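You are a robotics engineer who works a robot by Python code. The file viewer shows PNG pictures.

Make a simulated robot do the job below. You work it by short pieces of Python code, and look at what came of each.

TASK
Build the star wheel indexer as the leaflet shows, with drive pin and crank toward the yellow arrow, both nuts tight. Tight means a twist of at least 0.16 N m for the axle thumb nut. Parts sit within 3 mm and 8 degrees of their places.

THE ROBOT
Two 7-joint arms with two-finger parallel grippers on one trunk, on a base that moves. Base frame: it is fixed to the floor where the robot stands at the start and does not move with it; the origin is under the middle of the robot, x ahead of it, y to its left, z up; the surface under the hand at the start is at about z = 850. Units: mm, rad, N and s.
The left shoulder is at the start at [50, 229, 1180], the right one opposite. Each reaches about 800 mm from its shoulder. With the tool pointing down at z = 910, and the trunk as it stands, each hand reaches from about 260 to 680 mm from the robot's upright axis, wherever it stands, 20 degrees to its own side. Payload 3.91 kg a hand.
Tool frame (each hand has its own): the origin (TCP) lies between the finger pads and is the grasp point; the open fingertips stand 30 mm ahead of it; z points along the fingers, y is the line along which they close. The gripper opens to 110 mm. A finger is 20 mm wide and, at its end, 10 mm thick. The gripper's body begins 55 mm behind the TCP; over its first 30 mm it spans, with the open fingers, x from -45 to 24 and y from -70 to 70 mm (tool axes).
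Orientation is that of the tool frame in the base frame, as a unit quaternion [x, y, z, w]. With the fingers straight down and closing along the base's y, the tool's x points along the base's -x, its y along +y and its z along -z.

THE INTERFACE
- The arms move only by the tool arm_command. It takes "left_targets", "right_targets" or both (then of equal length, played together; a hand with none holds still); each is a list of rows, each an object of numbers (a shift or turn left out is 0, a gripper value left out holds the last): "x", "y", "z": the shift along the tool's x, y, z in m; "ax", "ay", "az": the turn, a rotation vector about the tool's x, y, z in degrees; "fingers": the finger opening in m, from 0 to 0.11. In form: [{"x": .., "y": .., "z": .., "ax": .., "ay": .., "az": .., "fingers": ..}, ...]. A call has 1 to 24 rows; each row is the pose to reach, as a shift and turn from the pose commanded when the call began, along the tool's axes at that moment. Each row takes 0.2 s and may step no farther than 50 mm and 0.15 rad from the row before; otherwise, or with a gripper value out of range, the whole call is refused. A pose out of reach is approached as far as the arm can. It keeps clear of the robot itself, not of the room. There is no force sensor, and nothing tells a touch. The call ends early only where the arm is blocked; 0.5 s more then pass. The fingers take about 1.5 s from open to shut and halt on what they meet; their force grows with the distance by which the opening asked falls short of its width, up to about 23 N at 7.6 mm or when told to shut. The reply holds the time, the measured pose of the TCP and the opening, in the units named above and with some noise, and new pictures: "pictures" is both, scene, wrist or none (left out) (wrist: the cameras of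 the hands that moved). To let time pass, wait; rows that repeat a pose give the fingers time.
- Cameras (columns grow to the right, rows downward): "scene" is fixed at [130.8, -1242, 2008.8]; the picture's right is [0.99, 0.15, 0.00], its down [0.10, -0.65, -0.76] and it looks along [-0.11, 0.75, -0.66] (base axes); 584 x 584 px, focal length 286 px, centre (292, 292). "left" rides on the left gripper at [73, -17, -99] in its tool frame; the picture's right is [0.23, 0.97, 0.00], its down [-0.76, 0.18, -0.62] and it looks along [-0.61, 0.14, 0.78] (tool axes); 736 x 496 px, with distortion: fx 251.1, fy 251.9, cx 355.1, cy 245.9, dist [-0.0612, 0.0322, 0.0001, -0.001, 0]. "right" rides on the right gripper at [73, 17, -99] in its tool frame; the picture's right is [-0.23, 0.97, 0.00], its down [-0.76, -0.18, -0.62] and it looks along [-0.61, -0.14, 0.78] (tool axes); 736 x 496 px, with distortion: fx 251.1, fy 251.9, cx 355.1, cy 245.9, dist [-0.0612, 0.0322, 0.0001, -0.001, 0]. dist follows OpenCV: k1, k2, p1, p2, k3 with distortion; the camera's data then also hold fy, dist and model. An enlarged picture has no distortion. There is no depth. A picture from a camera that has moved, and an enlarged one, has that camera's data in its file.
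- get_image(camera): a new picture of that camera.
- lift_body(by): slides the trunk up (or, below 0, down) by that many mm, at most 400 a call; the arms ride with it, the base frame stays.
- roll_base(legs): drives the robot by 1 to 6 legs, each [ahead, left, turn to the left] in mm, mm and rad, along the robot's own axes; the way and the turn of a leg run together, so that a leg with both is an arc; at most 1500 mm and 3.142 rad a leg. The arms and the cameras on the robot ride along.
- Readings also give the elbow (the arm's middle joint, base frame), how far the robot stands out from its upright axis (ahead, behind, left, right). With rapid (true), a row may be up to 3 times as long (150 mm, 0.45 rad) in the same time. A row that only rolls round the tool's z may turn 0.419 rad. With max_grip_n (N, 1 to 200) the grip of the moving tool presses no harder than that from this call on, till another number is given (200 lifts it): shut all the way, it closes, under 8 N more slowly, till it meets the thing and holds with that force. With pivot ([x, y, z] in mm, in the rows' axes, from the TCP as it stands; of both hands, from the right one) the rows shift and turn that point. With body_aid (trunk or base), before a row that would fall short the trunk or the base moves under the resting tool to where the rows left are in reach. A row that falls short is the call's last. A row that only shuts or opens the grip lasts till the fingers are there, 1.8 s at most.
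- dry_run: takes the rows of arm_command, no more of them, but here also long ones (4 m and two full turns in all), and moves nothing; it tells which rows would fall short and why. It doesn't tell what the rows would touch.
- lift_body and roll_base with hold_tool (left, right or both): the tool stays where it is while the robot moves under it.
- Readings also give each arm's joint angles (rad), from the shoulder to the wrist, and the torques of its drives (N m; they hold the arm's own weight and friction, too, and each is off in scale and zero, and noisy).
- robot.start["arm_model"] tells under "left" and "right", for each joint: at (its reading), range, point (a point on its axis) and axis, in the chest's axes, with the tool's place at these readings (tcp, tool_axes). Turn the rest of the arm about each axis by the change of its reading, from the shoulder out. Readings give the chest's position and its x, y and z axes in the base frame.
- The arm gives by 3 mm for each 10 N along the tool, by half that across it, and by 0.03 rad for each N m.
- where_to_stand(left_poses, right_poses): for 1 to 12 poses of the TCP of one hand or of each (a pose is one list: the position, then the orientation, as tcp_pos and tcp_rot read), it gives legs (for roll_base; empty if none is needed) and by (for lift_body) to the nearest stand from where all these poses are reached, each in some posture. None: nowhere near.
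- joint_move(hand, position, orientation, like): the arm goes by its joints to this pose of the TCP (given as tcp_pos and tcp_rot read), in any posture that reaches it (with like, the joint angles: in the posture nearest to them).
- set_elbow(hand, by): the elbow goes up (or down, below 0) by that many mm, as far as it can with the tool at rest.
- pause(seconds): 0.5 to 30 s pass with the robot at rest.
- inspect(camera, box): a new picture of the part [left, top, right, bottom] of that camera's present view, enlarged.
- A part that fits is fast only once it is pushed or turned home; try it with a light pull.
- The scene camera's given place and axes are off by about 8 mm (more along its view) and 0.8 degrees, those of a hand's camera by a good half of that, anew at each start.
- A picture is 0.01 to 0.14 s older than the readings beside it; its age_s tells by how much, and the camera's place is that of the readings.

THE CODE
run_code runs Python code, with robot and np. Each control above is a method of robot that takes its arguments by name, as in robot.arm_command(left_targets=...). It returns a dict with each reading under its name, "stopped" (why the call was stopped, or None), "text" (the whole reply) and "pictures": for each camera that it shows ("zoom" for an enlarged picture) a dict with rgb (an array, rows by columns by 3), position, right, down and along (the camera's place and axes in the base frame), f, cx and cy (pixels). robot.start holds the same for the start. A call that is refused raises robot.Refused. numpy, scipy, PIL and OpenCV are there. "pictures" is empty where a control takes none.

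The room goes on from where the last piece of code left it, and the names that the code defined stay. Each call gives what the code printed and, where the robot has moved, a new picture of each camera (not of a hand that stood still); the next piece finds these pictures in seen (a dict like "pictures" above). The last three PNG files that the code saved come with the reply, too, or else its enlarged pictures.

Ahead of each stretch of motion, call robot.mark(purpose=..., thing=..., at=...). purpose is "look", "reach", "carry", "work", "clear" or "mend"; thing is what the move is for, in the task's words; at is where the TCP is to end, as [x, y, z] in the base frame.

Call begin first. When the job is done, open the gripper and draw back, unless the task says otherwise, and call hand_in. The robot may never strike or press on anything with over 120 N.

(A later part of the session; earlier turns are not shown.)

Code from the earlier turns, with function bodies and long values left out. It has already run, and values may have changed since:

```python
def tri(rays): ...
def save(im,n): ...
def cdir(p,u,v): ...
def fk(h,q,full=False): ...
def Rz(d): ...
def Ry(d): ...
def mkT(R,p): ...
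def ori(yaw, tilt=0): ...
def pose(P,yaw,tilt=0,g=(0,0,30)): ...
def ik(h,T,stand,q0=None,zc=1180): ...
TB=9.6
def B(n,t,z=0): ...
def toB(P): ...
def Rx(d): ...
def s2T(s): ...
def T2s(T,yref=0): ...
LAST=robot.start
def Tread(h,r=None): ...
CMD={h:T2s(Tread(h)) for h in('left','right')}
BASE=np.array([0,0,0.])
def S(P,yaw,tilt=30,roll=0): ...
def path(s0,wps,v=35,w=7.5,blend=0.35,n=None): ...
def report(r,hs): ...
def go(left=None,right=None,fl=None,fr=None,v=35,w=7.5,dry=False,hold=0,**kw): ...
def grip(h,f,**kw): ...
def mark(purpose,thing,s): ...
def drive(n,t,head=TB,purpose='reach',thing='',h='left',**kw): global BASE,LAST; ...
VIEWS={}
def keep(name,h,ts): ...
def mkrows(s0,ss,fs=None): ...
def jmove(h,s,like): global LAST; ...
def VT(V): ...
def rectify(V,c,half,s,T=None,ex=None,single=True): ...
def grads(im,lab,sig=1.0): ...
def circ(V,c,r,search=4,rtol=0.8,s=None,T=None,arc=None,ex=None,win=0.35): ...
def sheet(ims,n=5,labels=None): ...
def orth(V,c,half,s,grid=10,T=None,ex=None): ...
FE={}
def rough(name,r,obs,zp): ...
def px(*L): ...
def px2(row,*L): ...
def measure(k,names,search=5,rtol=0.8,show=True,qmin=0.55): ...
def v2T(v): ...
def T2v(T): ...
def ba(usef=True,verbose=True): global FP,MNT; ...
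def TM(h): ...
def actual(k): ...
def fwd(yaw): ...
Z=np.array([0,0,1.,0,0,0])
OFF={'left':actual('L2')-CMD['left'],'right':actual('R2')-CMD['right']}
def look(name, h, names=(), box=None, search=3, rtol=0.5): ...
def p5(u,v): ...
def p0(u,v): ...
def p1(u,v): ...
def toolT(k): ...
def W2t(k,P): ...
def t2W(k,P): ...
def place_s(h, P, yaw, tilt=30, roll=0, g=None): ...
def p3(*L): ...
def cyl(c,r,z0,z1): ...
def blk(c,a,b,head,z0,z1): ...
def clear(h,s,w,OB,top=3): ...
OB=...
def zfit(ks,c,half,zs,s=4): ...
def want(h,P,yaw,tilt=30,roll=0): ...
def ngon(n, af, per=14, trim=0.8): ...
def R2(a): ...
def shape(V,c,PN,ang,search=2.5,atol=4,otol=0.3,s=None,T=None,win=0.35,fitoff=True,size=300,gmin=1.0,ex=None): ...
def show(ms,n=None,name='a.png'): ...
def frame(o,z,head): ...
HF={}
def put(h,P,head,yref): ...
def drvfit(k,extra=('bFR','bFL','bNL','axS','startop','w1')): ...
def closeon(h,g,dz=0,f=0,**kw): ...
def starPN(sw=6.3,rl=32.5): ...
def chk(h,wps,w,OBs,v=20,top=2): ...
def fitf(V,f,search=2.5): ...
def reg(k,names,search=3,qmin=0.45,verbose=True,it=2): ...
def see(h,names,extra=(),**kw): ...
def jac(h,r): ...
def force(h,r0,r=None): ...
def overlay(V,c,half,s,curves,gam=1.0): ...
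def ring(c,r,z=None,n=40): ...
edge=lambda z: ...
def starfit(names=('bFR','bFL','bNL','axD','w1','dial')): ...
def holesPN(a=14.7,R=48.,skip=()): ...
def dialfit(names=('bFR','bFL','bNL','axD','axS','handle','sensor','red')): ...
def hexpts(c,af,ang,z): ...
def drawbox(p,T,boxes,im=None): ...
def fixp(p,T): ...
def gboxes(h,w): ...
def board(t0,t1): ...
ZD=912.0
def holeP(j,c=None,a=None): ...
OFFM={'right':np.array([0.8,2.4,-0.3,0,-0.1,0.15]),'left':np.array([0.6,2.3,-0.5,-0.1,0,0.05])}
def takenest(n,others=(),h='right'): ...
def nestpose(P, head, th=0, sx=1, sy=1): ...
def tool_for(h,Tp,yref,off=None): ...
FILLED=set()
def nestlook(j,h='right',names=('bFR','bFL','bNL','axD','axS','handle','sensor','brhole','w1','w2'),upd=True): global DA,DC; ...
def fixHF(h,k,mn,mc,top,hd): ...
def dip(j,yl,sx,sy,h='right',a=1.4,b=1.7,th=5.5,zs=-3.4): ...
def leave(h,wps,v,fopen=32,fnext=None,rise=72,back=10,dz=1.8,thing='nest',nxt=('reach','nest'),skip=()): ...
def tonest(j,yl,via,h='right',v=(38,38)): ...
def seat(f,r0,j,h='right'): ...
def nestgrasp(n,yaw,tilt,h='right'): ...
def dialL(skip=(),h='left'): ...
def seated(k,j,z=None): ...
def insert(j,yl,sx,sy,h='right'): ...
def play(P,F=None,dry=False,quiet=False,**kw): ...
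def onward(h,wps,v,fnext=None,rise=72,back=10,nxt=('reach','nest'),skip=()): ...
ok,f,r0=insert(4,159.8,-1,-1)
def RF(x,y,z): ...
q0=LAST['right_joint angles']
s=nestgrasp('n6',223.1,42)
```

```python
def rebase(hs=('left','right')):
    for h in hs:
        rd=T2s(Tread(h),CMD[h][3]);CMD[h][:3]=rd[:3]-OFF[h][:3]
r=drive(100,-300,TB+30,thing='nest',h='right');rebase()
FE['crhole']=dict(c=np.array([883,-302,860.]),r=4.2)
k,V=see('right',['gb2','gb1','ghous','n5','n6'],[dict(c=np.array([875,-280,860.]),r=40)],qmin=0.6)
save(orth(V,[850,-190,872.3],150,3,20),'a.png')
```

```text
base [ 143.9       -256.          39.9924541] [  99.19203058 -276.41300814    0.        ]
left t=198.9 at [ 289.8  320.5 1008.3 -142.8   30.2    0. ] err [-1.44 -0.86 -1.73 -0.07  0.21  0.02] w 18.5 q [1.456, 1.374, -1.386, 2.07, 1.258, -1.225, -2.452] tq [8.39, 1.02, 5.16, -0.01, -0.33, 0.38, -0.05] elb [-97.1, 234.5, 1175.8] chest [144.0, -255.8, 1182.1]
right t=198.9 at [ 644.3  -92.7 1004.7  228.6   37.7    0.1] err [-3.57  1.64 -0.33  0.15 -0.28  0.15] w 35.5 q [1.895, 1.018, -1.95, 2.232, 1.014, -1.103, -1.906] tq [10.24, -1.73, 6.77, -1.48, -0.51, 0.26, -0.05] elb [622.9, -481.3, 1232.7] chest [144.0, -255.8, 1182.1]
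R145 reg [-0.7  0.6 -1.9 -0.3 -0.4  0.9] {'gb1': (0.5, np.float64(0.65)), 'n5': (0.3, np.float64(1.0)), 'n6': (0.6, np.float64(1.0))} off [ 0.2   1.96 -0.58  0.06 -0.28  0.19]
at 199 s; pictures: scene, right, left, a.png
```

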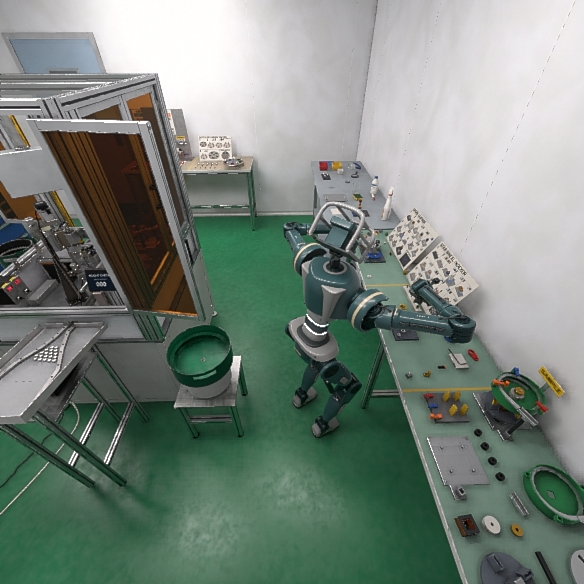

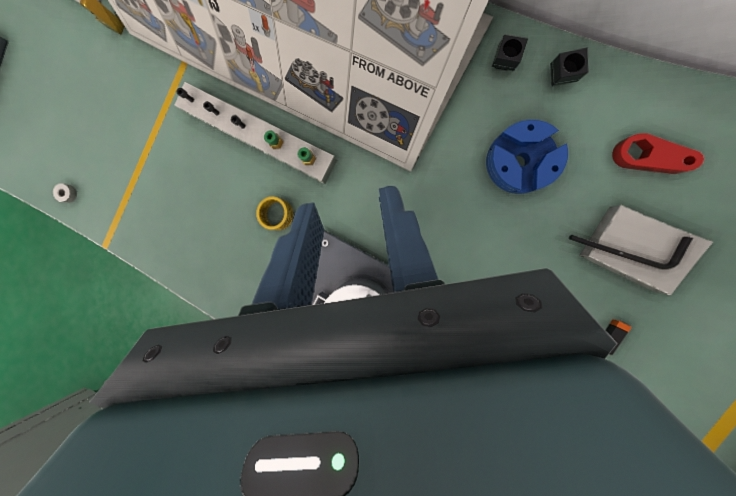

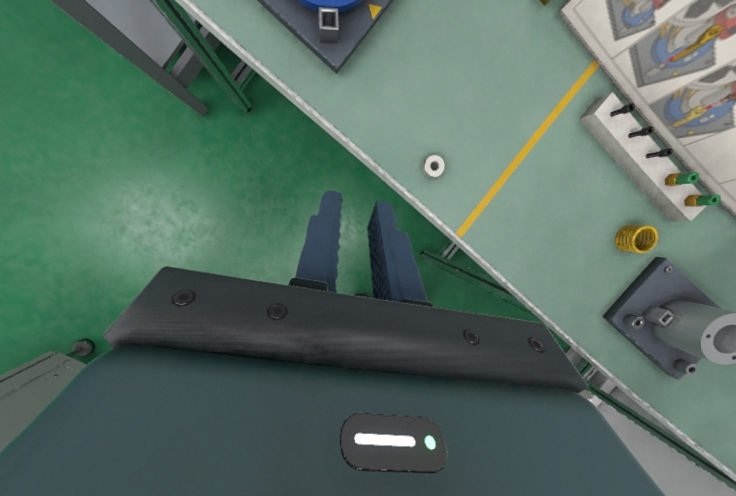

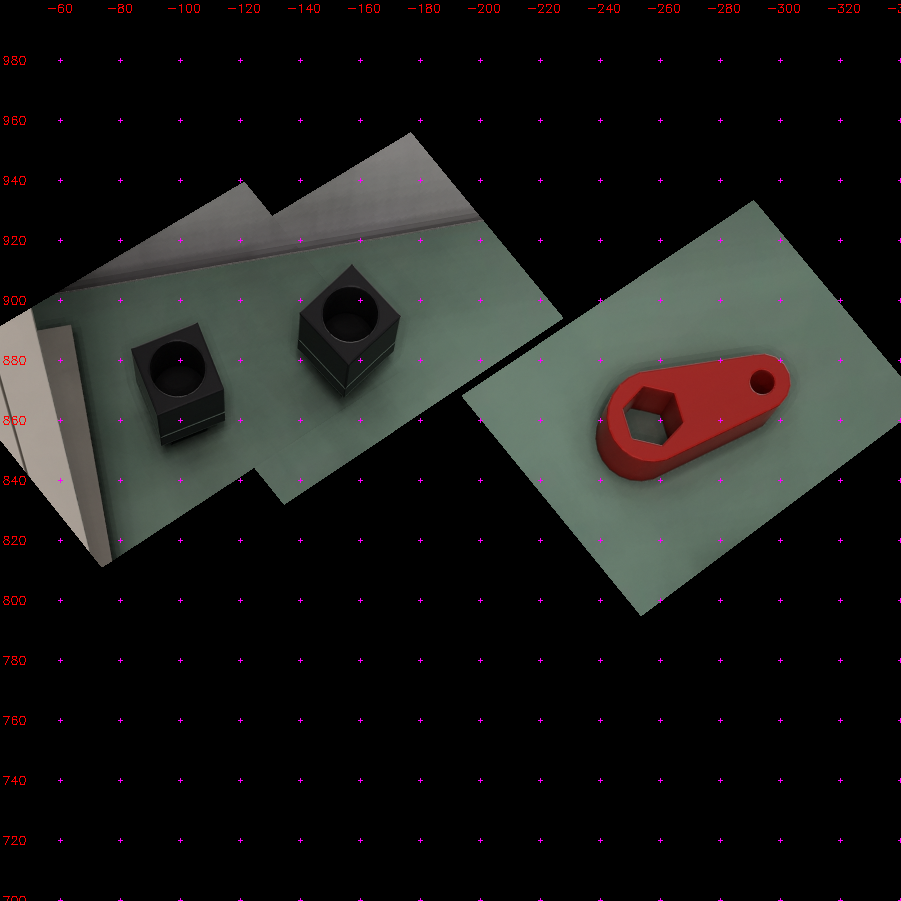

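```python
KC=k;OFFM['right']=np.array([0.5,2.2,0,0,-0.1,0.15]);OFF['right']=OFFM['right'].copy()
sg=nestgrasp('n6',223.1,42);sg[2]-=0.3
a=sg+45*Z;a[:3]-=25*fwd(223.1)
rw=[S([770,-200,975],225,41),a,sg+18*Z,sg];chk('right',rw,36,{k_:v for k_,v in OB.items() if k_ not in('n6',)},top=4)
mark('reach','nest',sg);go(right=rw,v=[32,25,14,7])
k=takenest('n6',['n5']);save(VIEWS[k]['ts'][0]['rgb'],'a.png')
```

```text
min clearance [((9.5, 'wall', 'cam'), 18), ((9.6, 'wall', 'cam'), 19), ((14.9, 'wall', 'cam'), 17), ((23.8, 'wall', 'cam'), 16)] of 20
right t=202.8 at [ 899.7 -154.2  865.6  223.5   41.7    0.2] err [ 1.09  1.22 -0.61  0.39 -0.44  0.38] w 35.5 q [1.569, 0.977, -2.089, 1.311, 1.281, -0.391, -2.557] tq [13.05, -0.01, 6.78, -1.97, -0.13, 0.71, -0.07] elb [630.6, -467.0, 1173.2] chest [143.7, -255.9, 1182.2]
R146 reg [ 0.2 -0.2  0.   0.1 -0.1 -0.2] {'n6': (0.2, np.float64(0.84)), 'n5': (0.2, np.float64(0.99))} off [ 0.07  1.05 -0.21  0.31 -0.47  0.39]
n6 pocket r 9.268 ang 43.2 g [ 1.31 -0.54 22.7 ] tip z 866.0
right t=203.5 at [ 899.6 -154.   865.5  223.5   41.7    0.2] err [ 1.35  1.03 -0.71  0.39 -0.44  0.38] w 23.9 q [1.569, 0.974, -2.087, 1.309, 1.279, -0.393, -2.555] tq [13.01, -0.08, 6.6, -1.81, -0.15, 0.6, -0.04] elb [630.0, -466.0, 1171.2] chest [143.7, -255.8, 1182.2]
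at 204 s; pictures: scene, right, a.png
```

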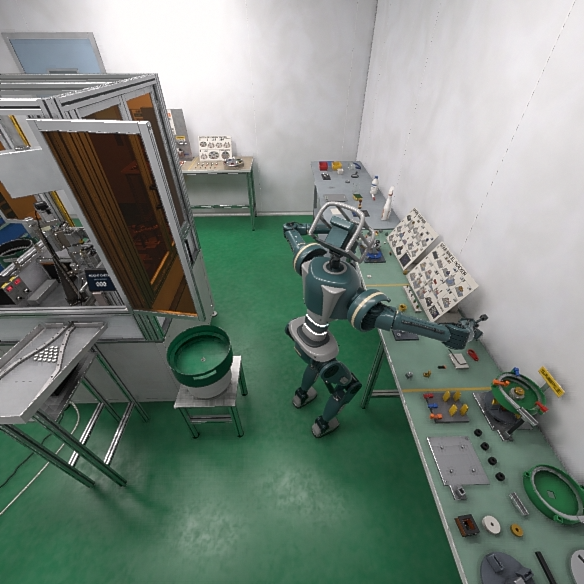

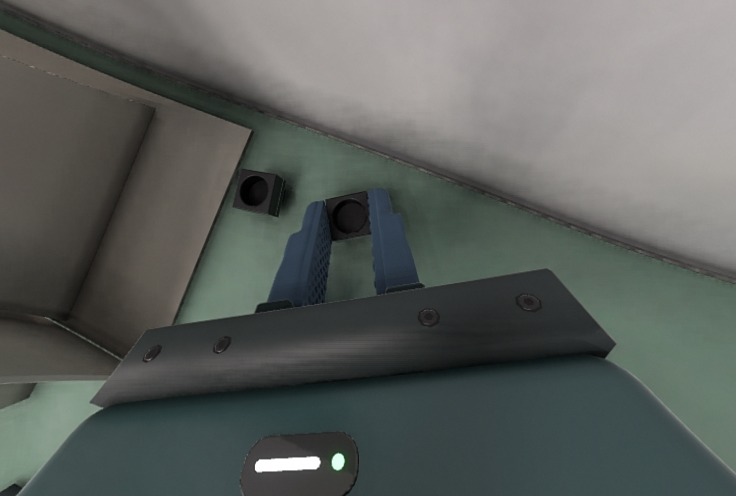

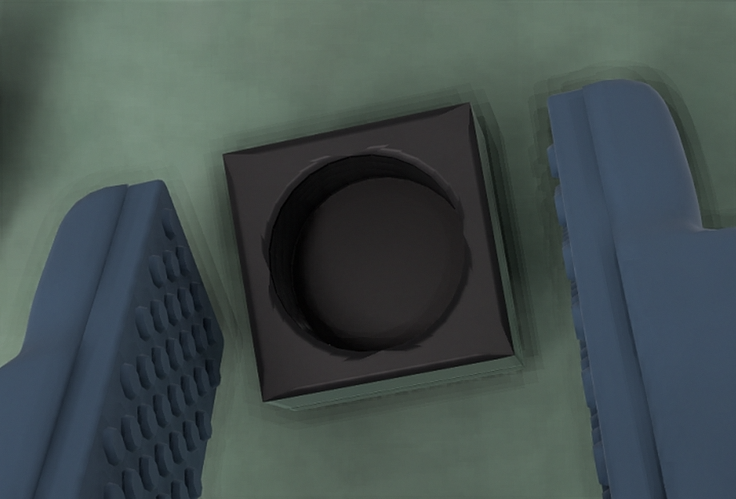

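```python
s0=CMD['right'].copy();a=s0+50*Z;a[:3]-=28*fwd(223.1)
tv=S(RF(470,20,1012),BASE[2]+205,42)
rw=[s0+18*Z,a,S([750,-190,985],228,42),tv];chk('right',rw,24,OB,top=3)
mark('carry','nest',tv);go(right=rw,v=[10,20,32,38])
r=drive(50,400,TB,purpose='carry',thing='nest',h='right');rebase()
k,V=see('right',['bFR','bFL','bNL','axD','axS','w1'],qmin=0.7);OFFM['right']=0.5*(OFF['right']+OFFM['right'])
kL,md=dialL();print(OFF)
```

```text
min clearance [((9.6, 'wall', 'cam'), 0), ((15.8, 'wall', 'cam'), 1), ((25.1, 'wall', 'cam'), 2)] of 30
right t=208.0 at [ 490.6   64.9 1014.6  245.    41.8   -0. ] err [-0.48  3.55  2.64  0.01 -0.17 -0.02] w 23.9 q [1.803, 0.41, -1.81, 2.079, 0.942, -1.15, -1.698] tq [12.75, 1.08, 7.35, -1.68, -0.68, 0.24, -0.06] elb [614.9, -295.1, 1245.4] chest [144.0, -255.0, 1179.7]
base [-24.5        391.4         11.11538123] [ 41.11638456 390.0046832    0.        ]
left t=214.0 at [ 384.8  824.6 1006.8 -172.    30.1    0.1] err [ 4.8   0.61 -3.86 -0.36  0.1   0.14] w 18.5 q [1.457, 1.374, -1.384, 2.07, 1.26, -1.227, -2.452] tq [8.15, 1.03, 5.24, 0.1, -0.35, 0.46, 0.0] elb [3.6, 935.8, 1175.3] chest [-20.8, 392.0, 1179.9]
right t=214.0 at [ 436.6  502.  1013.6  216.    41.9    0.1] err [ 3.78  0.33  1.56 -0.09 -0.12  0.07] w 23.9 q [1.803, 0.408, -1.81, 2.08, 0.941, -1.152, -1.696] tq [12.62, 0.77, 7.2, -1.68, -0.69, 0.15, -0.03] elb [371.1, 126.3, 1242.6] chest [-20.8, 392.0, 1179.9]
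R147 reg [ 0.5  0.1 -0.   0.5  0.4  0.8] {'bFR': (0.1, np.float64(1.0)), 'bNL': (0.4, np.float64(0.87)), 'axS': (0.4, np.float64(0.87))} off [-0.39  1.97 -0.25  0.   -0.14  0.04]
dial by left [-0.17 -0.33] ang 1.64 q 1.00
{'left': array([ 1.53856613,  2.63138778, -1.89262485, -0.21055409,  0.21240742,  0.09214457]), 'right': array([-0.38662671,  1.96718725, -0.25101788,  0.00146742, -0.13737024,  0.03643202])}
at 214 s; pictures: scene, right, left, 818_zoom.png, 819_zoom.png, 820_zoom.png
```

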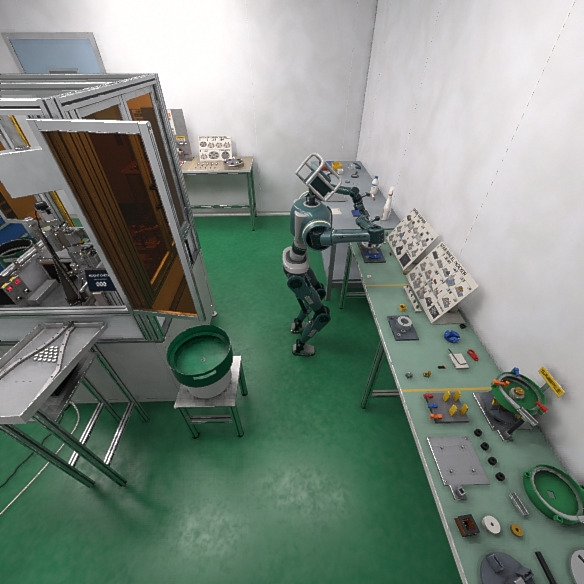

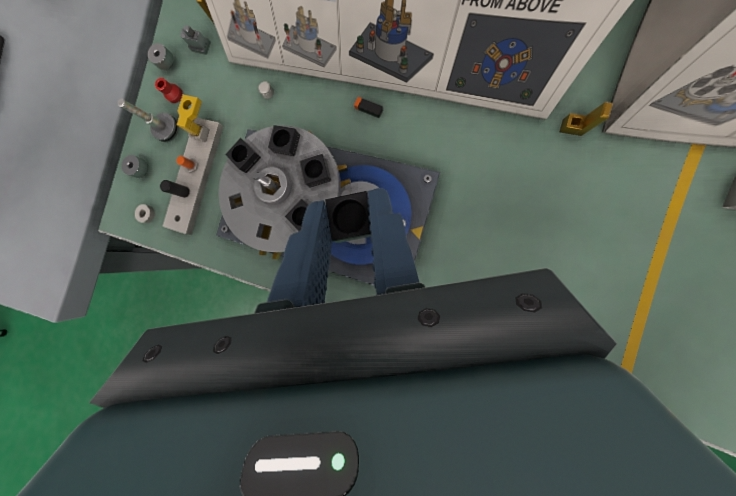

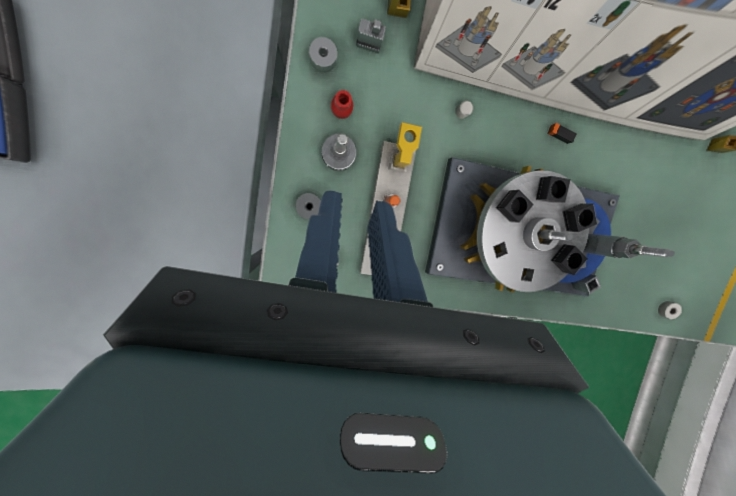

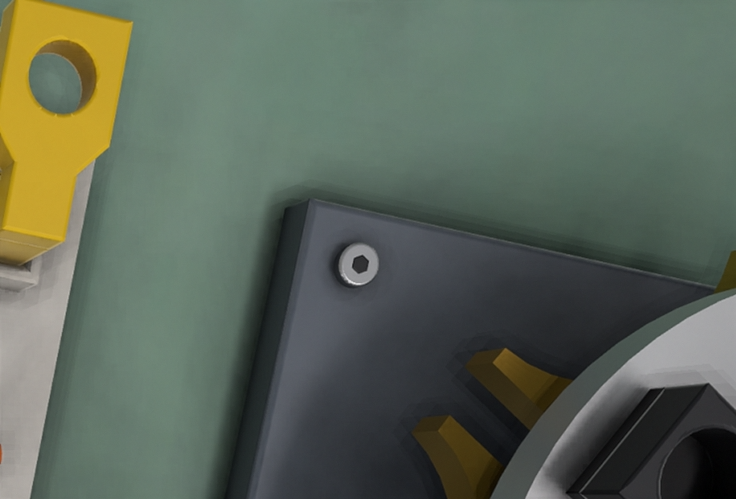

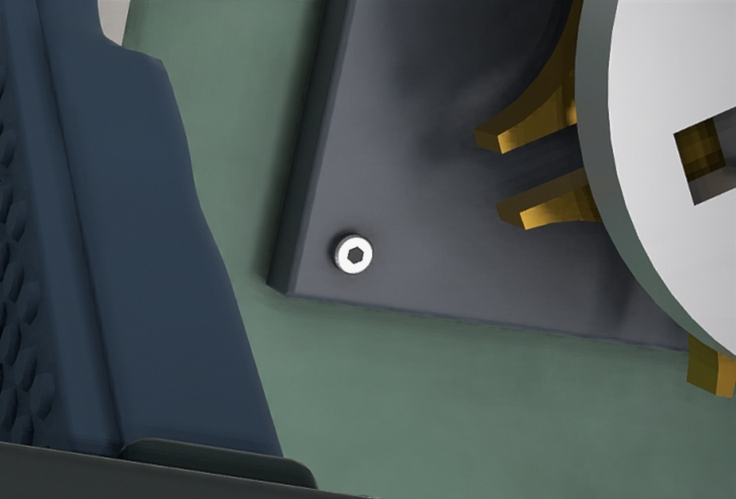

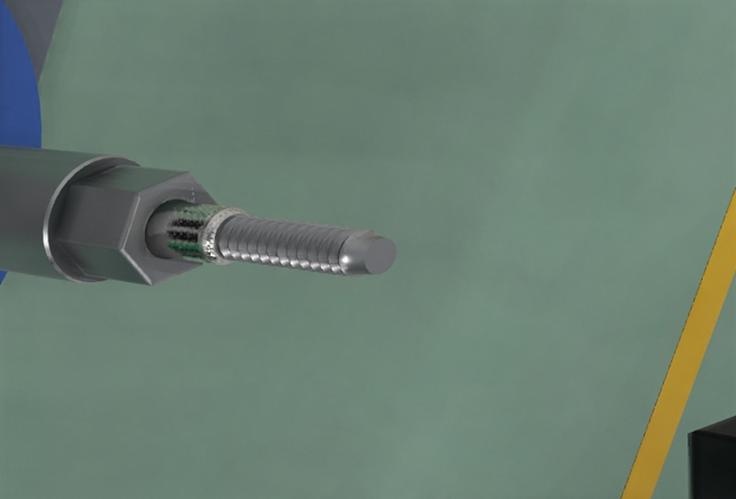

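```python
def tonest2(j,yl,via,h='right',v=(30,)):
    s1=tool_for(h,nestpose(holeP(j)+[0,0,7],yl-180),yl,OFFM[h]);s0=CMD[h].copy()
    W=list(via)+[s1+50*Z,s1];vv=list(v)[:len(via)]+[28,12];O={k:x for k,x in OB.items() if (k[0]!='h' or k=='handle' or int(k[1]) in FILLED)}
    P=path(s0,W,vv);cl=sorted((clear(h,s+OFFM[h],24,O,1)[0],i) for i,s in enumerate(P))
    pc=min(float(np.linalg.norm(x-(s2T(s+OFFM[h])@HF[h]@[0,0,10,1])[:3],axis=1).min()) for s in P[:-3] for kk,x in O.items() if kk!='dial');print('clearance',cl[:2],'part',round(pc,1),len(P));assert cl[0][0][0]>1.5 and pc>21
    mark('carry','nest',s1);play({h:P});OFF[h]=OFFM[h].copy()
    k,mn,mc,top,hd=nestlook(j,h,upd=False);fixHF(h,k,mn,mc,top,hd)
DC=np.r_[md['c'][:2],ZD];DA=md['ang'];OFFM['right'][:3]=[0.8,2.2,-0.6]
tonest2(2,221.4,[S([410,630,1008],221,42)])
ok,f,r0=insert(2,221.4,1,1);print(ok)
```

```text
clearance [((9.2, 'dial', 'tip1'), 11), ((11.7, 'dial', 'tip1'), 10)] part 41.3 12
right t=216.7 at [404.  650.6 939.1 221.3  41.9   0. ] err [-0.84  3.2   2.01 -0.15  0.2  -0.14] w 23.9 q [1.616, -0.07, -1.861, 1.642, 0.829, -1.089, -1.662] tq [12.9, 0.31, 7.27, -0.84, -0.72, 0.09, 0.0] elb [367.2, 273.5, 1187.3] chest [-20.7, 391.5, 1179.9]
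R149 reg [ 0.5  0.  -0.7  0.1 -0.8  0.4] {'bFR': (0.6, np.float64(0.93)), 'bFL': (0.1, np.float64(0.92)), 'axD': (0.4, np.float64(1.0)), 'axS': (0.1, np.float64(0.75)), 'handle': (0.7, np.float64(0.84)), 'sensor': (0.5, np.float64(0.93)), 'brhole': (0.8, np.float64(0.87)), 'w2': (0.1, np.float64(0.95))} off [-0.82  2.75  0.43 -0.2   0.06 -0.16]
dial [-1.04  1.72] ang 4.43 q 0.22 rim [-0.29 -0.44] 0.6 | nest shift -0.87 [-0.81  0.12] dang 0.1 off -0.07 r 9.24
peg - hole [-0.8   1.57  8.01] yaw -0.26 axis [-0.17 -0.25]
right t=218.8 at [407.6 652.8 926.4 221.8  37.5   4.4] err [ 1.03  1.11 -0.35  0.08 -0.26  0.19] w 23.9 q [1.623, -0.131, -1.873, 1.546, 0.939, -1.119, -1.775] tq [13.84, 0.01, 7.58, -1.29, -0.75, 0.28, -0.01] elb [356.9, 292.9, 1189.3] chest [-22.0, 390.5, 1181.5]
force [-0.2 -0.9 -0.4]
R150 reg [-0.1  1.  -0.5  0.7  0.4  2. ] {'bFR': (0.4, np.float64(0.92)), 'bFL': (0.8, np.float64(0.83)), 'axD': (0.8, np.float64(1.0)), 'axS': (0.6, np.float64(0.8)), 'handle': (0.8, np.float64(0.86)), 'sensor': (0.5, np.float64(0.99)), 'brhole': (1.3, np.float64(0.86)), 'w2': (0.4, np.float64(0.98))} off [ 0.57  1.08 -0.24  0.   -0.3   0.17]
Traceback (most recent call last):
  File "code92", line 10, in <module>
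    ok,f,r0=insert(2,221.4,1,1);print(ok)
            ~~~~~~^^^^^^^^^^^^^
  File "code81", line 4, in insert
    k,mn,mc,top,hd=nestlook(j,h,upd=False);Tp=toolT(k)@HF[h];cz=(Tp@[7*sx,7*sy,0,1])[2]-ZD;sh=np.linalg.norm((mc['c']-top)[:2]);print('corner z',cz.round(2),'slip',sh.round(2))
                   ~~~~~~~~^^^^^^^^^^^^^^^
  File "code76", line 17, in nestlook
    print('dial',(md['c']-ax)[:2].round(2),'ang %.2f q %.2f'%(md['ang']-HS,md['q']),'rim',(mr['c']-ax)[:2].round(2),round(mr['q'],2),'| nest shift',loc(mn['c']-top)[0],loc(mc['c']-top)[:2],'dang %.1f off %.2f r %.2f'%(mn['ang']-hd,mn['off'],mc['r']))
                  ~~^^^^^
TypeError: 'NoneType' object is not subscriptable
at 219 s; pictures: scene, right, a.png
```

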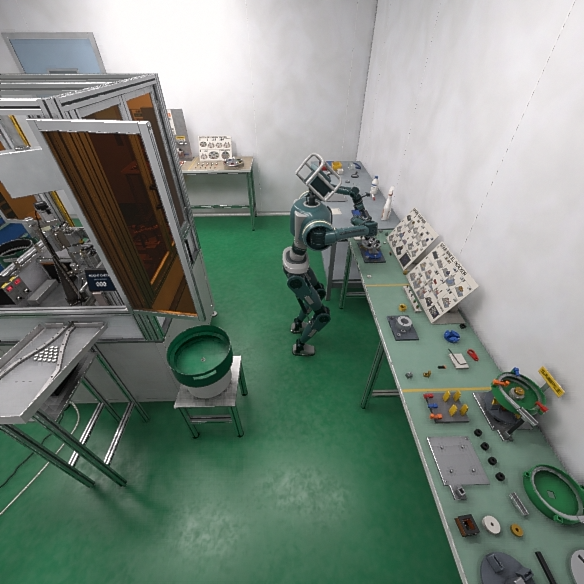

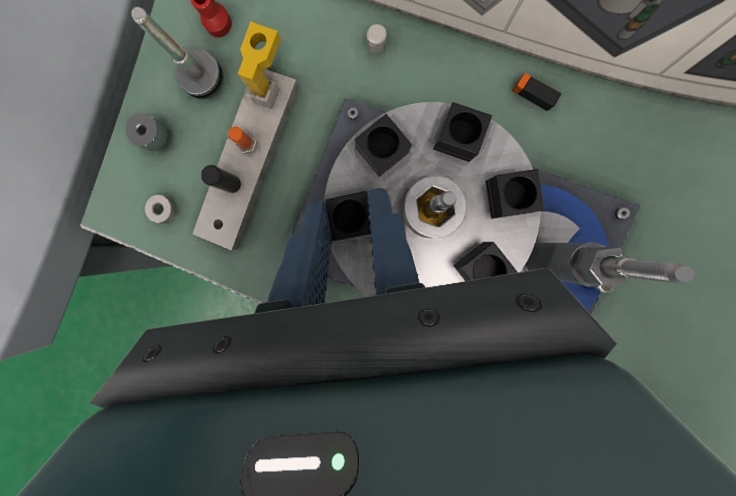

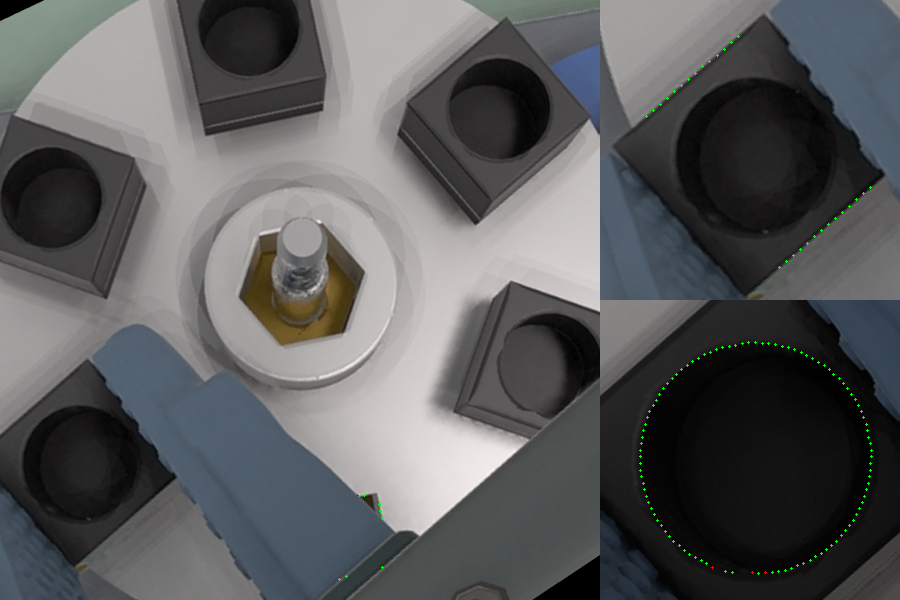

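```python
def nestlook(j,h='right',names=('bFR','bFL','bNL','axD','axS','handle','sensor','brhole','w1','w2'),upd=False):
    Tp=s2T(CMD[h]+OFF[h])@HF[h]
    k,V=see(h,names,[dict(c=Tp[:3,3]+[0,0,24],r=17),dict(c=DC,r=69)],qmin=0.7,verbose=False)
    mr=circ(V,DC,67.95,2,0.0)
    Tp=toolT(k)@HF[h];hd=np.degrees(np.arctan2(Tp[1,0],Tp[0,0]));top=(Tp@[0,0,23.8,1])[:3]
    P,N=ngon(4,24,14,0.6);sel=np.abs(N[:,0])>0.5
    mn=shape(V,top,(P[sel],N[sel]),hd,1.5,1.5,0.3);mc=circ(V,top,9.1,1.2,0.2)
    loc=lambda v:(Rz(-hd)@v).round(2)
    print('off',OFF[h].round(2),'rim',(mr['c']-DC)[:2].round(2),round(mr['q'],2),'| nest shift',loc(mn['c']-top)[0],loc(mc['c']-top)[:2],'dang %.1f off %.2f r %.2f'%(mn['ang']-hd,mn['off'],mc['r']))
    print('peg - hole',loc(Tp[:3,3]-holeP(j)),'yaw %.2f'%((hd-DA-60*j+45)%90-45),'axis',loc(Tp[:3,2]*57.3)[:2])
    save(np.hstack([mr['dbg'],mn['dbg'],mc['dbg']]),'a.png');return k,mn,mc,top,hd
j=2;yl=221.4;sx=sy=1;h='right';head=DA+60*j-90;Hc=holeP(j)
f0=lambda o,z,t:tool_for(h,nestpose(Hc+Rz(head)@[o*sx,o*sy,0]+[0,0,z],head,t,sx,sy),yl,np.zeros(6))
off=f0(1.7,-3.4,5.5)-CMD[h];print(off);f=lambda o,z,t:f0(o,z,t)-off
k,mn,mc,top,hd=nestlook(j);cz=(toolT(k)@HF[h]@[7,7,0,1])[2]-ZD;print(cz)
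if cz<-2.3:
    seat(f,LAST,j);k,mn,mc,top,hd=nestlook(j)
```

```text
[-0.01021379  2.47686297 -0.08718105 -0.10147539 -0.03133954 -0.03121122]
off [ 0.57  1.08 -0.24  0.   -0.29  0.17] rim [-0.05  0.16] 0.55 | nest shift -0.12 [-0.05 -0.06] dang 0.9 off -0.23 r 9.15
peg - hole [ 1.17  0.23 -2.57] yaw -0.06 axis [4.13 4.1 ]
-3.5752359882940254
right t=220.0 at [406.  648.2 920.7 221.6  41.9   0.1] err [-0.3   0.56  1.72  0.03  0.28 -0.14] w 23.9 q [1.588, -0.073, -1.902, 1.627, 0.787, -1.056, -1.641] tq [12.0, 1.22, 6.03, -0.82, -0.19, -0.32, 0.03] elb [367.7, 276.1, 1182.4] chest [-20.9, 390.1, 1184.2]
force [0.5 3.6 2. ]
off [-0.96  1.44  0.61  0.1   0.26 -0.11] rim [-0.05 -0.02] 0.52 | nest shift -0.01 [-0.01 -0.01] dang 0.1 off -0.06 r 9.25
peg - hole [-1.31 -0.13 -9.93] yaw 0.20 axis [-0.29 -0.08]
at 220 s; pictures: scene, right, a.png
```

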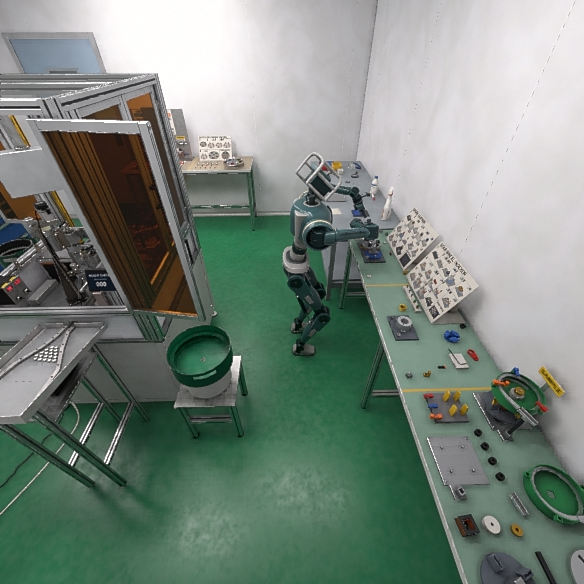

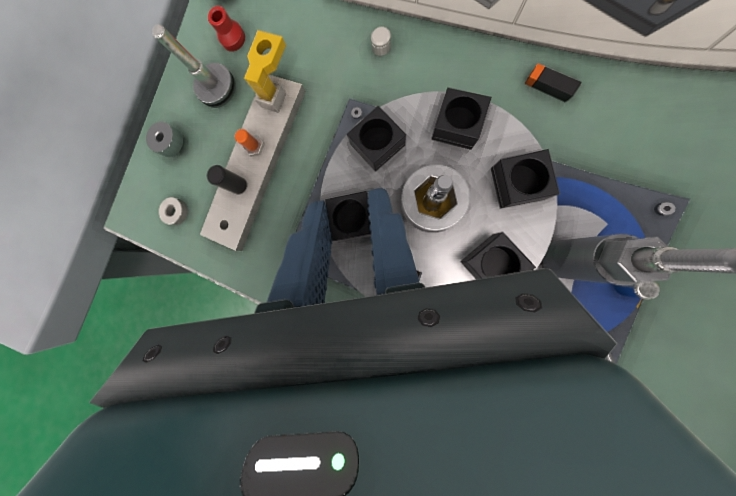

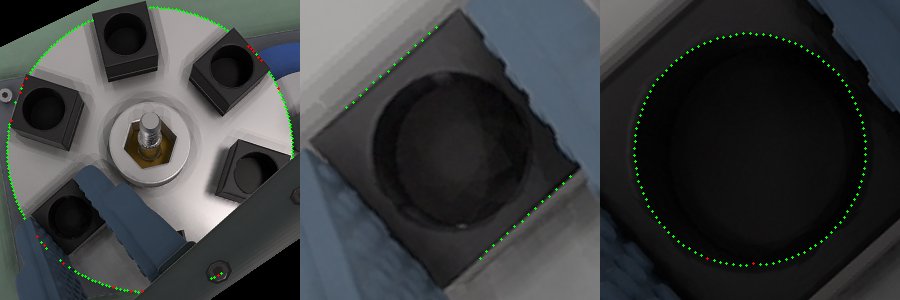

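```python
FILLED.add(2)
TRAV=S(RF(490,-200,1005),BASE[2]+188.5,42)
leave('right',[S([440,480,1015],205,42),TRAV],[35,38],fnext=42,skip=('h2',),nxt=('clear','nest'),rise=88)
M={};rays={'hex':[],'hole':[]}
for kk in('R1',KC):
    M['hex'+kk]=shape(VIEWS[kk],[871.7,-263.6,860],ngon(6,18.6),-73.6,3,5,0.5);M['hole'+kk]=circ(VIEWS[kk],[883,-302,860],4.2,3,0.3)
    for n in rays:o=VT(VIEWS[kk])[:3,3];rays[n].append((o,(M[n+kk]['c']-o)/M[n+kk]['dist']))
show(M);print(tri(rays['hex']),tri(rays['hole']))
save(np.hstack([orth(VIEWS[kk],[875,-280,860],45,9,10) for kk in('R1',KC)]),'b.png')
ql=LAST['left_joint angles'];s=S([877+3,-279,855],-163.6,30)
for nn,tt,hh in((85,-440,-20),(90,-400,-25),(85,-480,-15),(90,-480,-20)):print(nn,tt,hh,ik('left',s2T(s),(*B(nn,tt)[:2],TB+hh),ql))
s=nestgrasp('n5',217,45)
for nn,tt,hh in((95,-260,28),(90,-220,25)):print(nn,tt,hh,ik('right',s2T(s),(*B(nn,tt)[:2],TB+hh),q0))
```

```text
clearance [((15.9, 'axS', 'tip1'), 2), ((31.2, 'axS', 'tip1'), 3), ((40.5, 'axD', 'tip1'), 7)] 16
right t=224.4 at [ 493.8  292.5 1005.2  199.8   41.9   -0.3] err [-1.05  2.9   0.18  0.23 -0.07 -0.29] w 41.6 q [1.847, 1.044, -1.932, 2.276, 0.887, -1.089, -1.845] tq [9.44, -1.96, 6.72, -1.3, -0.63, 0.17, 0.02] elb [287.7, -48.6, 1219.8] chest [-21.2, 390.3, 1181.7]
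hexR1 [ 871.38 -263.82  860.  ] r/off -0.04 q 0.94 ang -72.94
holeR1 [ 883.11 -301.96  860.  ] r/off 3.98 q 0.98 
hexR145 [ 871.25 -263.54  860.  ] r/off 0.05 q 0.98 ang -72.39
holeR145 [ 883.06 -301.65  860.  ] r/off 4.17 q 1.00 
(array([ 871.70196033, -263.8651939 ,  859.55940569]), [0.11567380159335475, 0.11567380159328024]) (array([ 883.75081552, -302.18553207,  859.28106282]), [0.08941624333140667, 0.08941624333165002])
85 -440 -20 (array([ 1.3 ,  0.48, -1.52,  1.  ,  0.92, -1.13, -1.98]), 0.0, array([ 540., -131., 1106.]))
90 -400 -25 (array([ 1.3 ,  0.53, -1.52,  1.07,  0.9 , -1.18, -1.89]), 0.0, array([ 559., -109., 1106.]))
85 -480 -15 (array([ 1.31,  0.43, -1.53,  0.95,  0.95, -1.09, -2.07]), 0.0, array([ 525., -153., 1105.]))
90 -480 -20 (array([ 1.29,  0.6 , -1.51,  1.13,  0.91, -1.13, -1.98]), 0.0, array([ 540., -132., 1106.]))
95 -260 28 (array([ 1.52,  0.82, -2.02,  1.31,  0.89, -0.49, -2.07]), 0.0, array([ 624., -425., 1160.]))
90 -220 25 (array([ 1.53,  0.82, -2.04,  1.27,  1.  , -0.43, -2.2 ]), 0.0, array([ 603., -411., 1161.]))
at 224 s; pictures: scene, right, a.png, b.png
```

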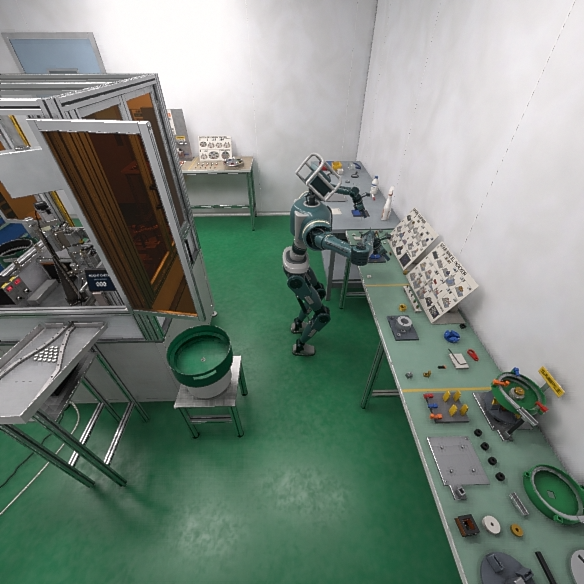

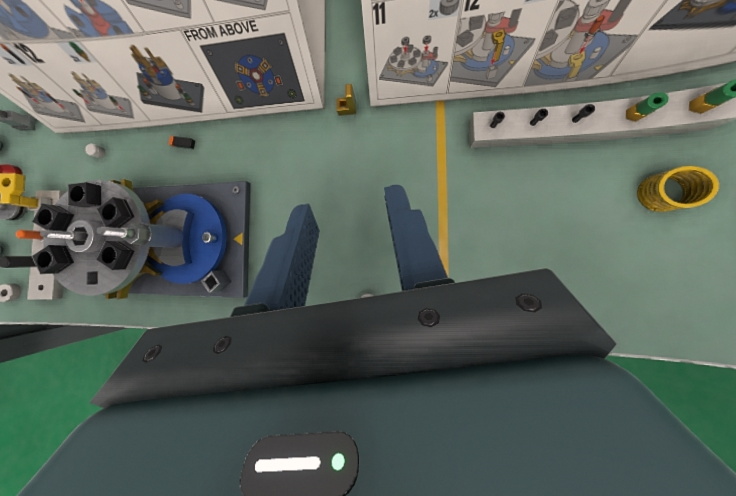

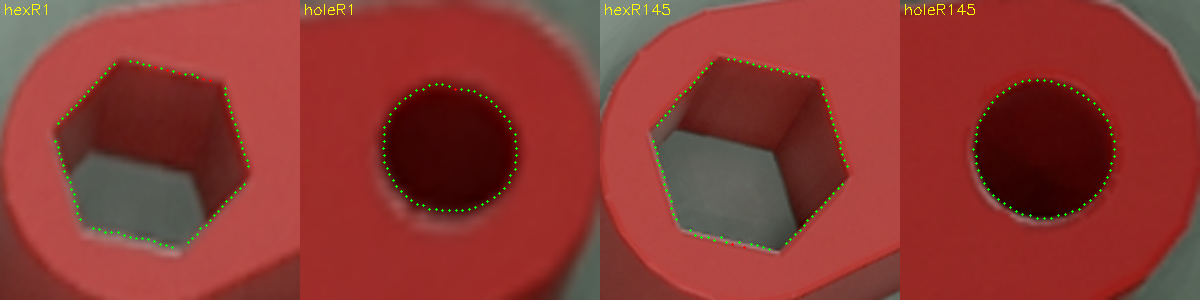

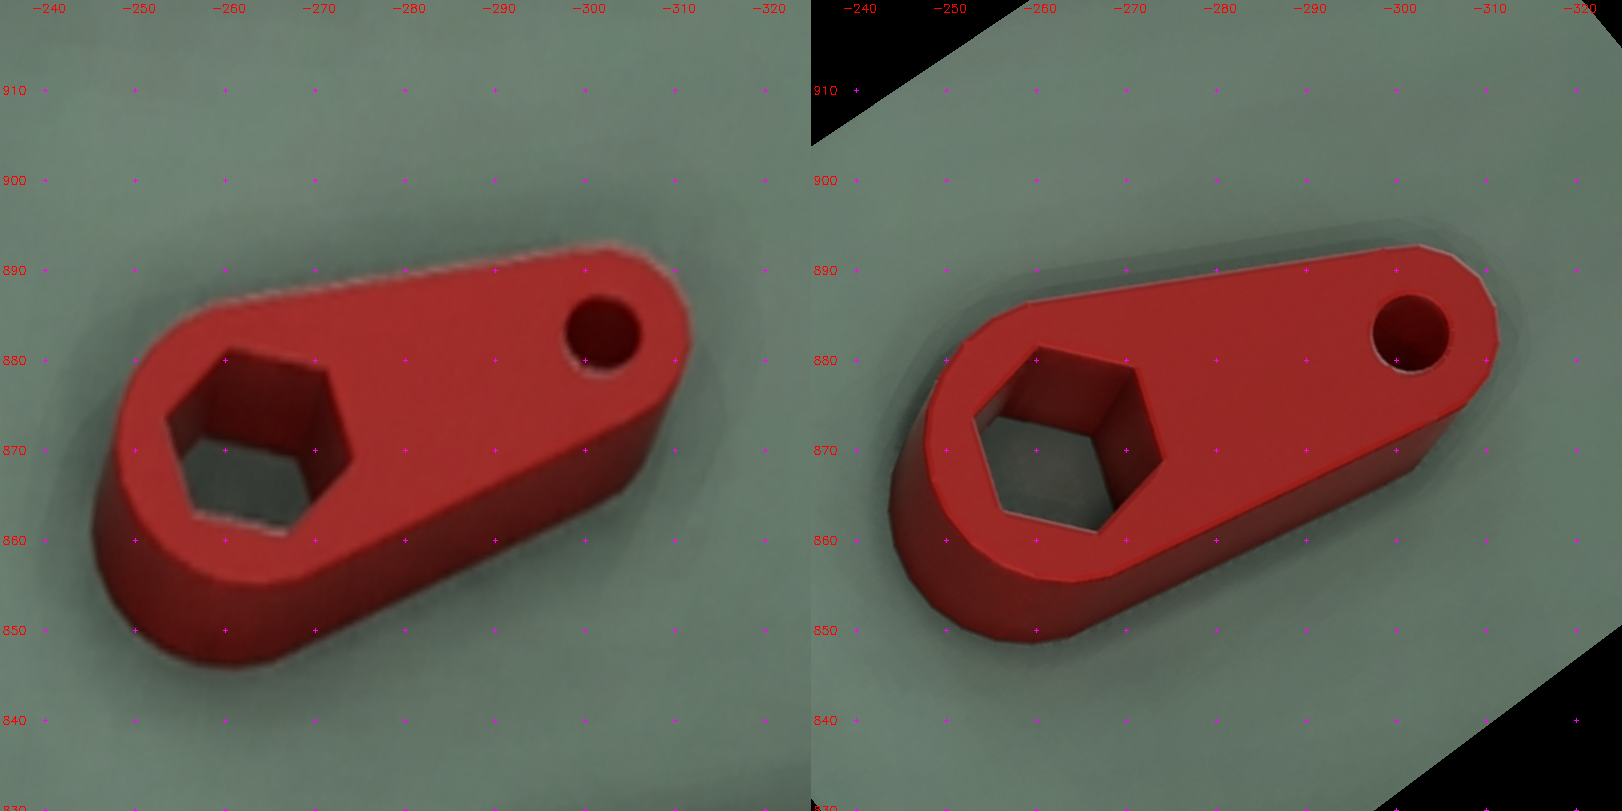

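```python
r=drive(85,-465,TB-20,thing='crank',h='left');rebase()
FE['crhole']=dict(c=np.array([884.6,-302.5,858.3]),r=4.2);FE['crhex']=dict(c=np.array([872.7,-264.2,858.3]),r=11,PN=ngon(6,18.6),ang=-72.7)
k,V=see('left',['crhole','crhex','n5','gb2','gb1','ghous'],qmin=0.6)
save(sheet([m['dbg'] for m in V['ms'].values()],6),'a.png')
```

```text
base [ 160.2        -436.7         -10.54242343] [  85.12865345 -457.30082261    0.        ]
left t=232.0 at [ 700.8 -182.8 1008.  -193.7   30.2    0.1] err [ 1.73  4.21 -1.29 -0.45  0.24  0.1 ] w 18.5 q [1.454, 1.374, -1.386, 2.07, 1.258, -1.225, -2.45] tq [8.2, 1.33, 5.32, -0.01, -0.34, 0.47, -0.04] elb [388.7, 60.3, 1176.8] chest [160.5, -432.4, 1182.0]
right t=232.0 at [ 602.9 -717.2 1005.4  177.9   41.8   -0.3] err [-2.44  5.77  0.45 -0.05 -0.17 -0.31] w 41.6 q [1.847, 1.042, -1.93, 2.274, 0.888, -1.091, -1.847] tq [10.25, -1.72, 6.76, -1.28, -0.59, 0.17, -0.02] elb [282.2, -952.9, 1220.8] chest [160.5, -432.4, 1182.0]
L153 reg [-0.1 -0.8 -0.4  1.   1.4 -1.6] {'crhole': (0.6, np.float64(0.98)), 'crhex': (0.3, np.float64(1.0)), 'n5': (0.9, np.float64(1.0)), 'gb2': (0.1, np.float64(0.7))} off [ 0.97  2.84 -2.13 -0.44  0.2   0.07]
at 232 s; pictures: scene, right, left, a.png
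```

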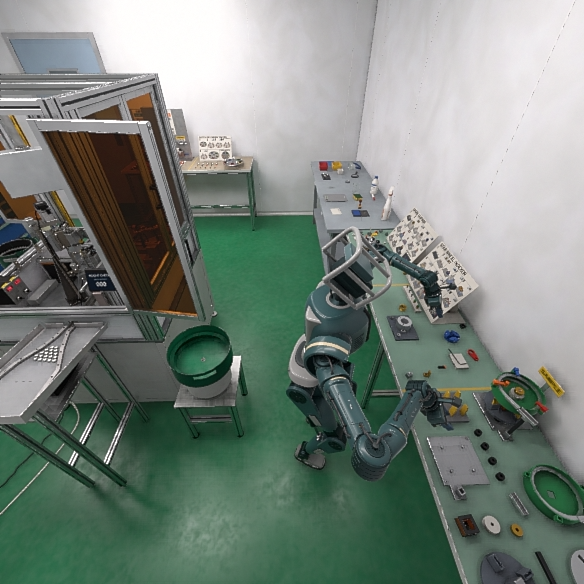

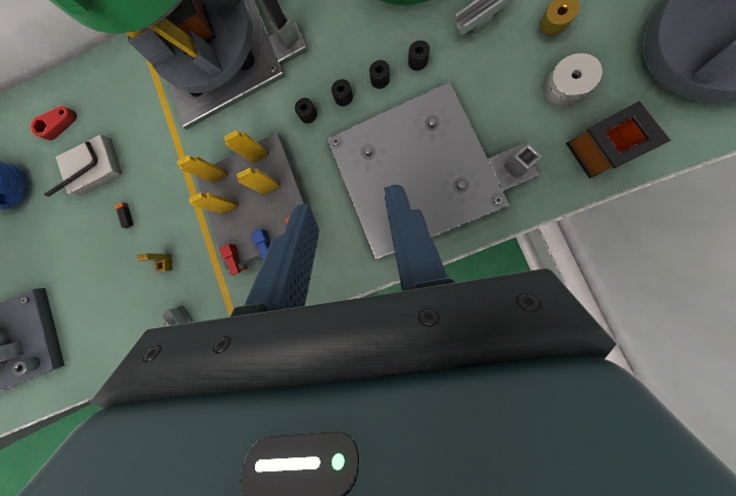

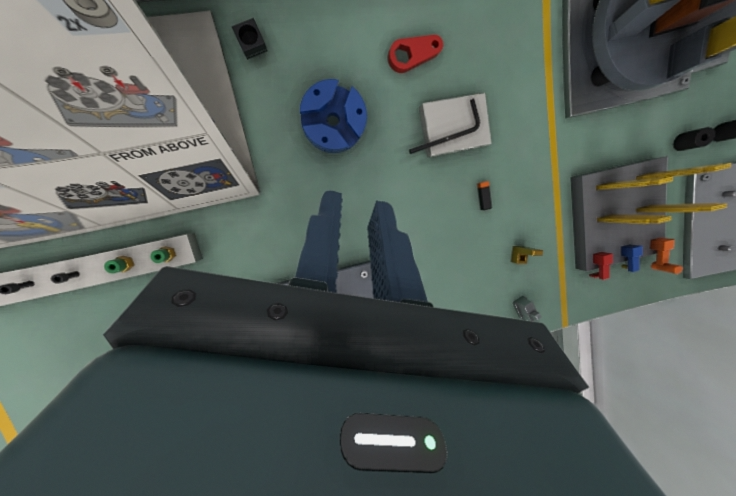

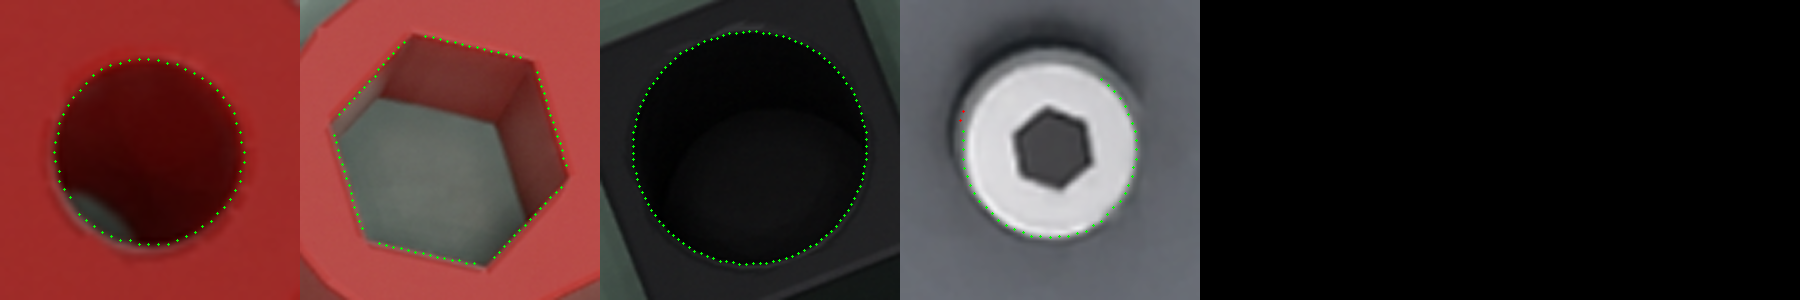

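```python
CH=FE['crhex']['c'].copy();CA=-72.7;CC=CH+17*Rz(CA)[:,0];yc=CA+90-180
sg=want('left',np.r_[(CC+6*fwd(yc))[:2],855.3],yc,30);sg[3:]=[yc,30,0]
lw=[S([840,-265,930],yc-4,30),sg+35*Z,sg+7*Z];chk('left',lw[:-1]+[sg],80,{k_:OB[k_] for k_ in('leaflet','wall','jawhead','key','n5')},top=3)
mark('reach','crank',sg);go(left=lw,v=[32,25,9],fl=80)
k,V=see('left',['crhole','crhex','n5'],qmin=0.6);print(actual(k),W2t(k,CC))
print({n:round(m['r'],2) for n,m in V['ms'].items()})
save(sheet([m['dbg'] for m in V['ms'].values()],3),'a.png')
```

```text
min clearance [((28.6, 'jawhead', 'up-1'), 15), ((29.9, 'jawhead', 'up-1'), 14), ((34.3, 'jawhead', 'up-1'), 13)] of 16
left t=235.0 at [ 883.5 -281.8  864.7 -163.4   30.1    0.1] err [ 1.   -0.34  0.31 -0.66  0.08  0.07] w 79.8 q [1.302, 0.527, -1.496, 1.052, 0.915, -1.15, -1.988] tq [15.9, 0.79, 4.28, 0.41, -0.48, 0.26, -0.05] elb [543.5, -131.5, 1108.3] chest [160.8, -432.3, 1180.5]
L154 reg [ 0.7  0.2  0.5 -0.2  0.4 -0.5] {'crhole': (1.9, np.float64(0.72)), 'crhex': (2.1, np.float64(0.89))} off [ 0.54  0.02 -2.57 -0.65  0.11  0.01]
[ 883.04876458 -281.46288739  861.85865697 -163.34889249   30.11071707    0.01316385] [-5.91627031 -2.50628352 30.68209424]
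{'crhole': np.float64(4.18), 'crhex': np.float64(0.1)}
at 235 s; pictures: scene, left, a.png
```

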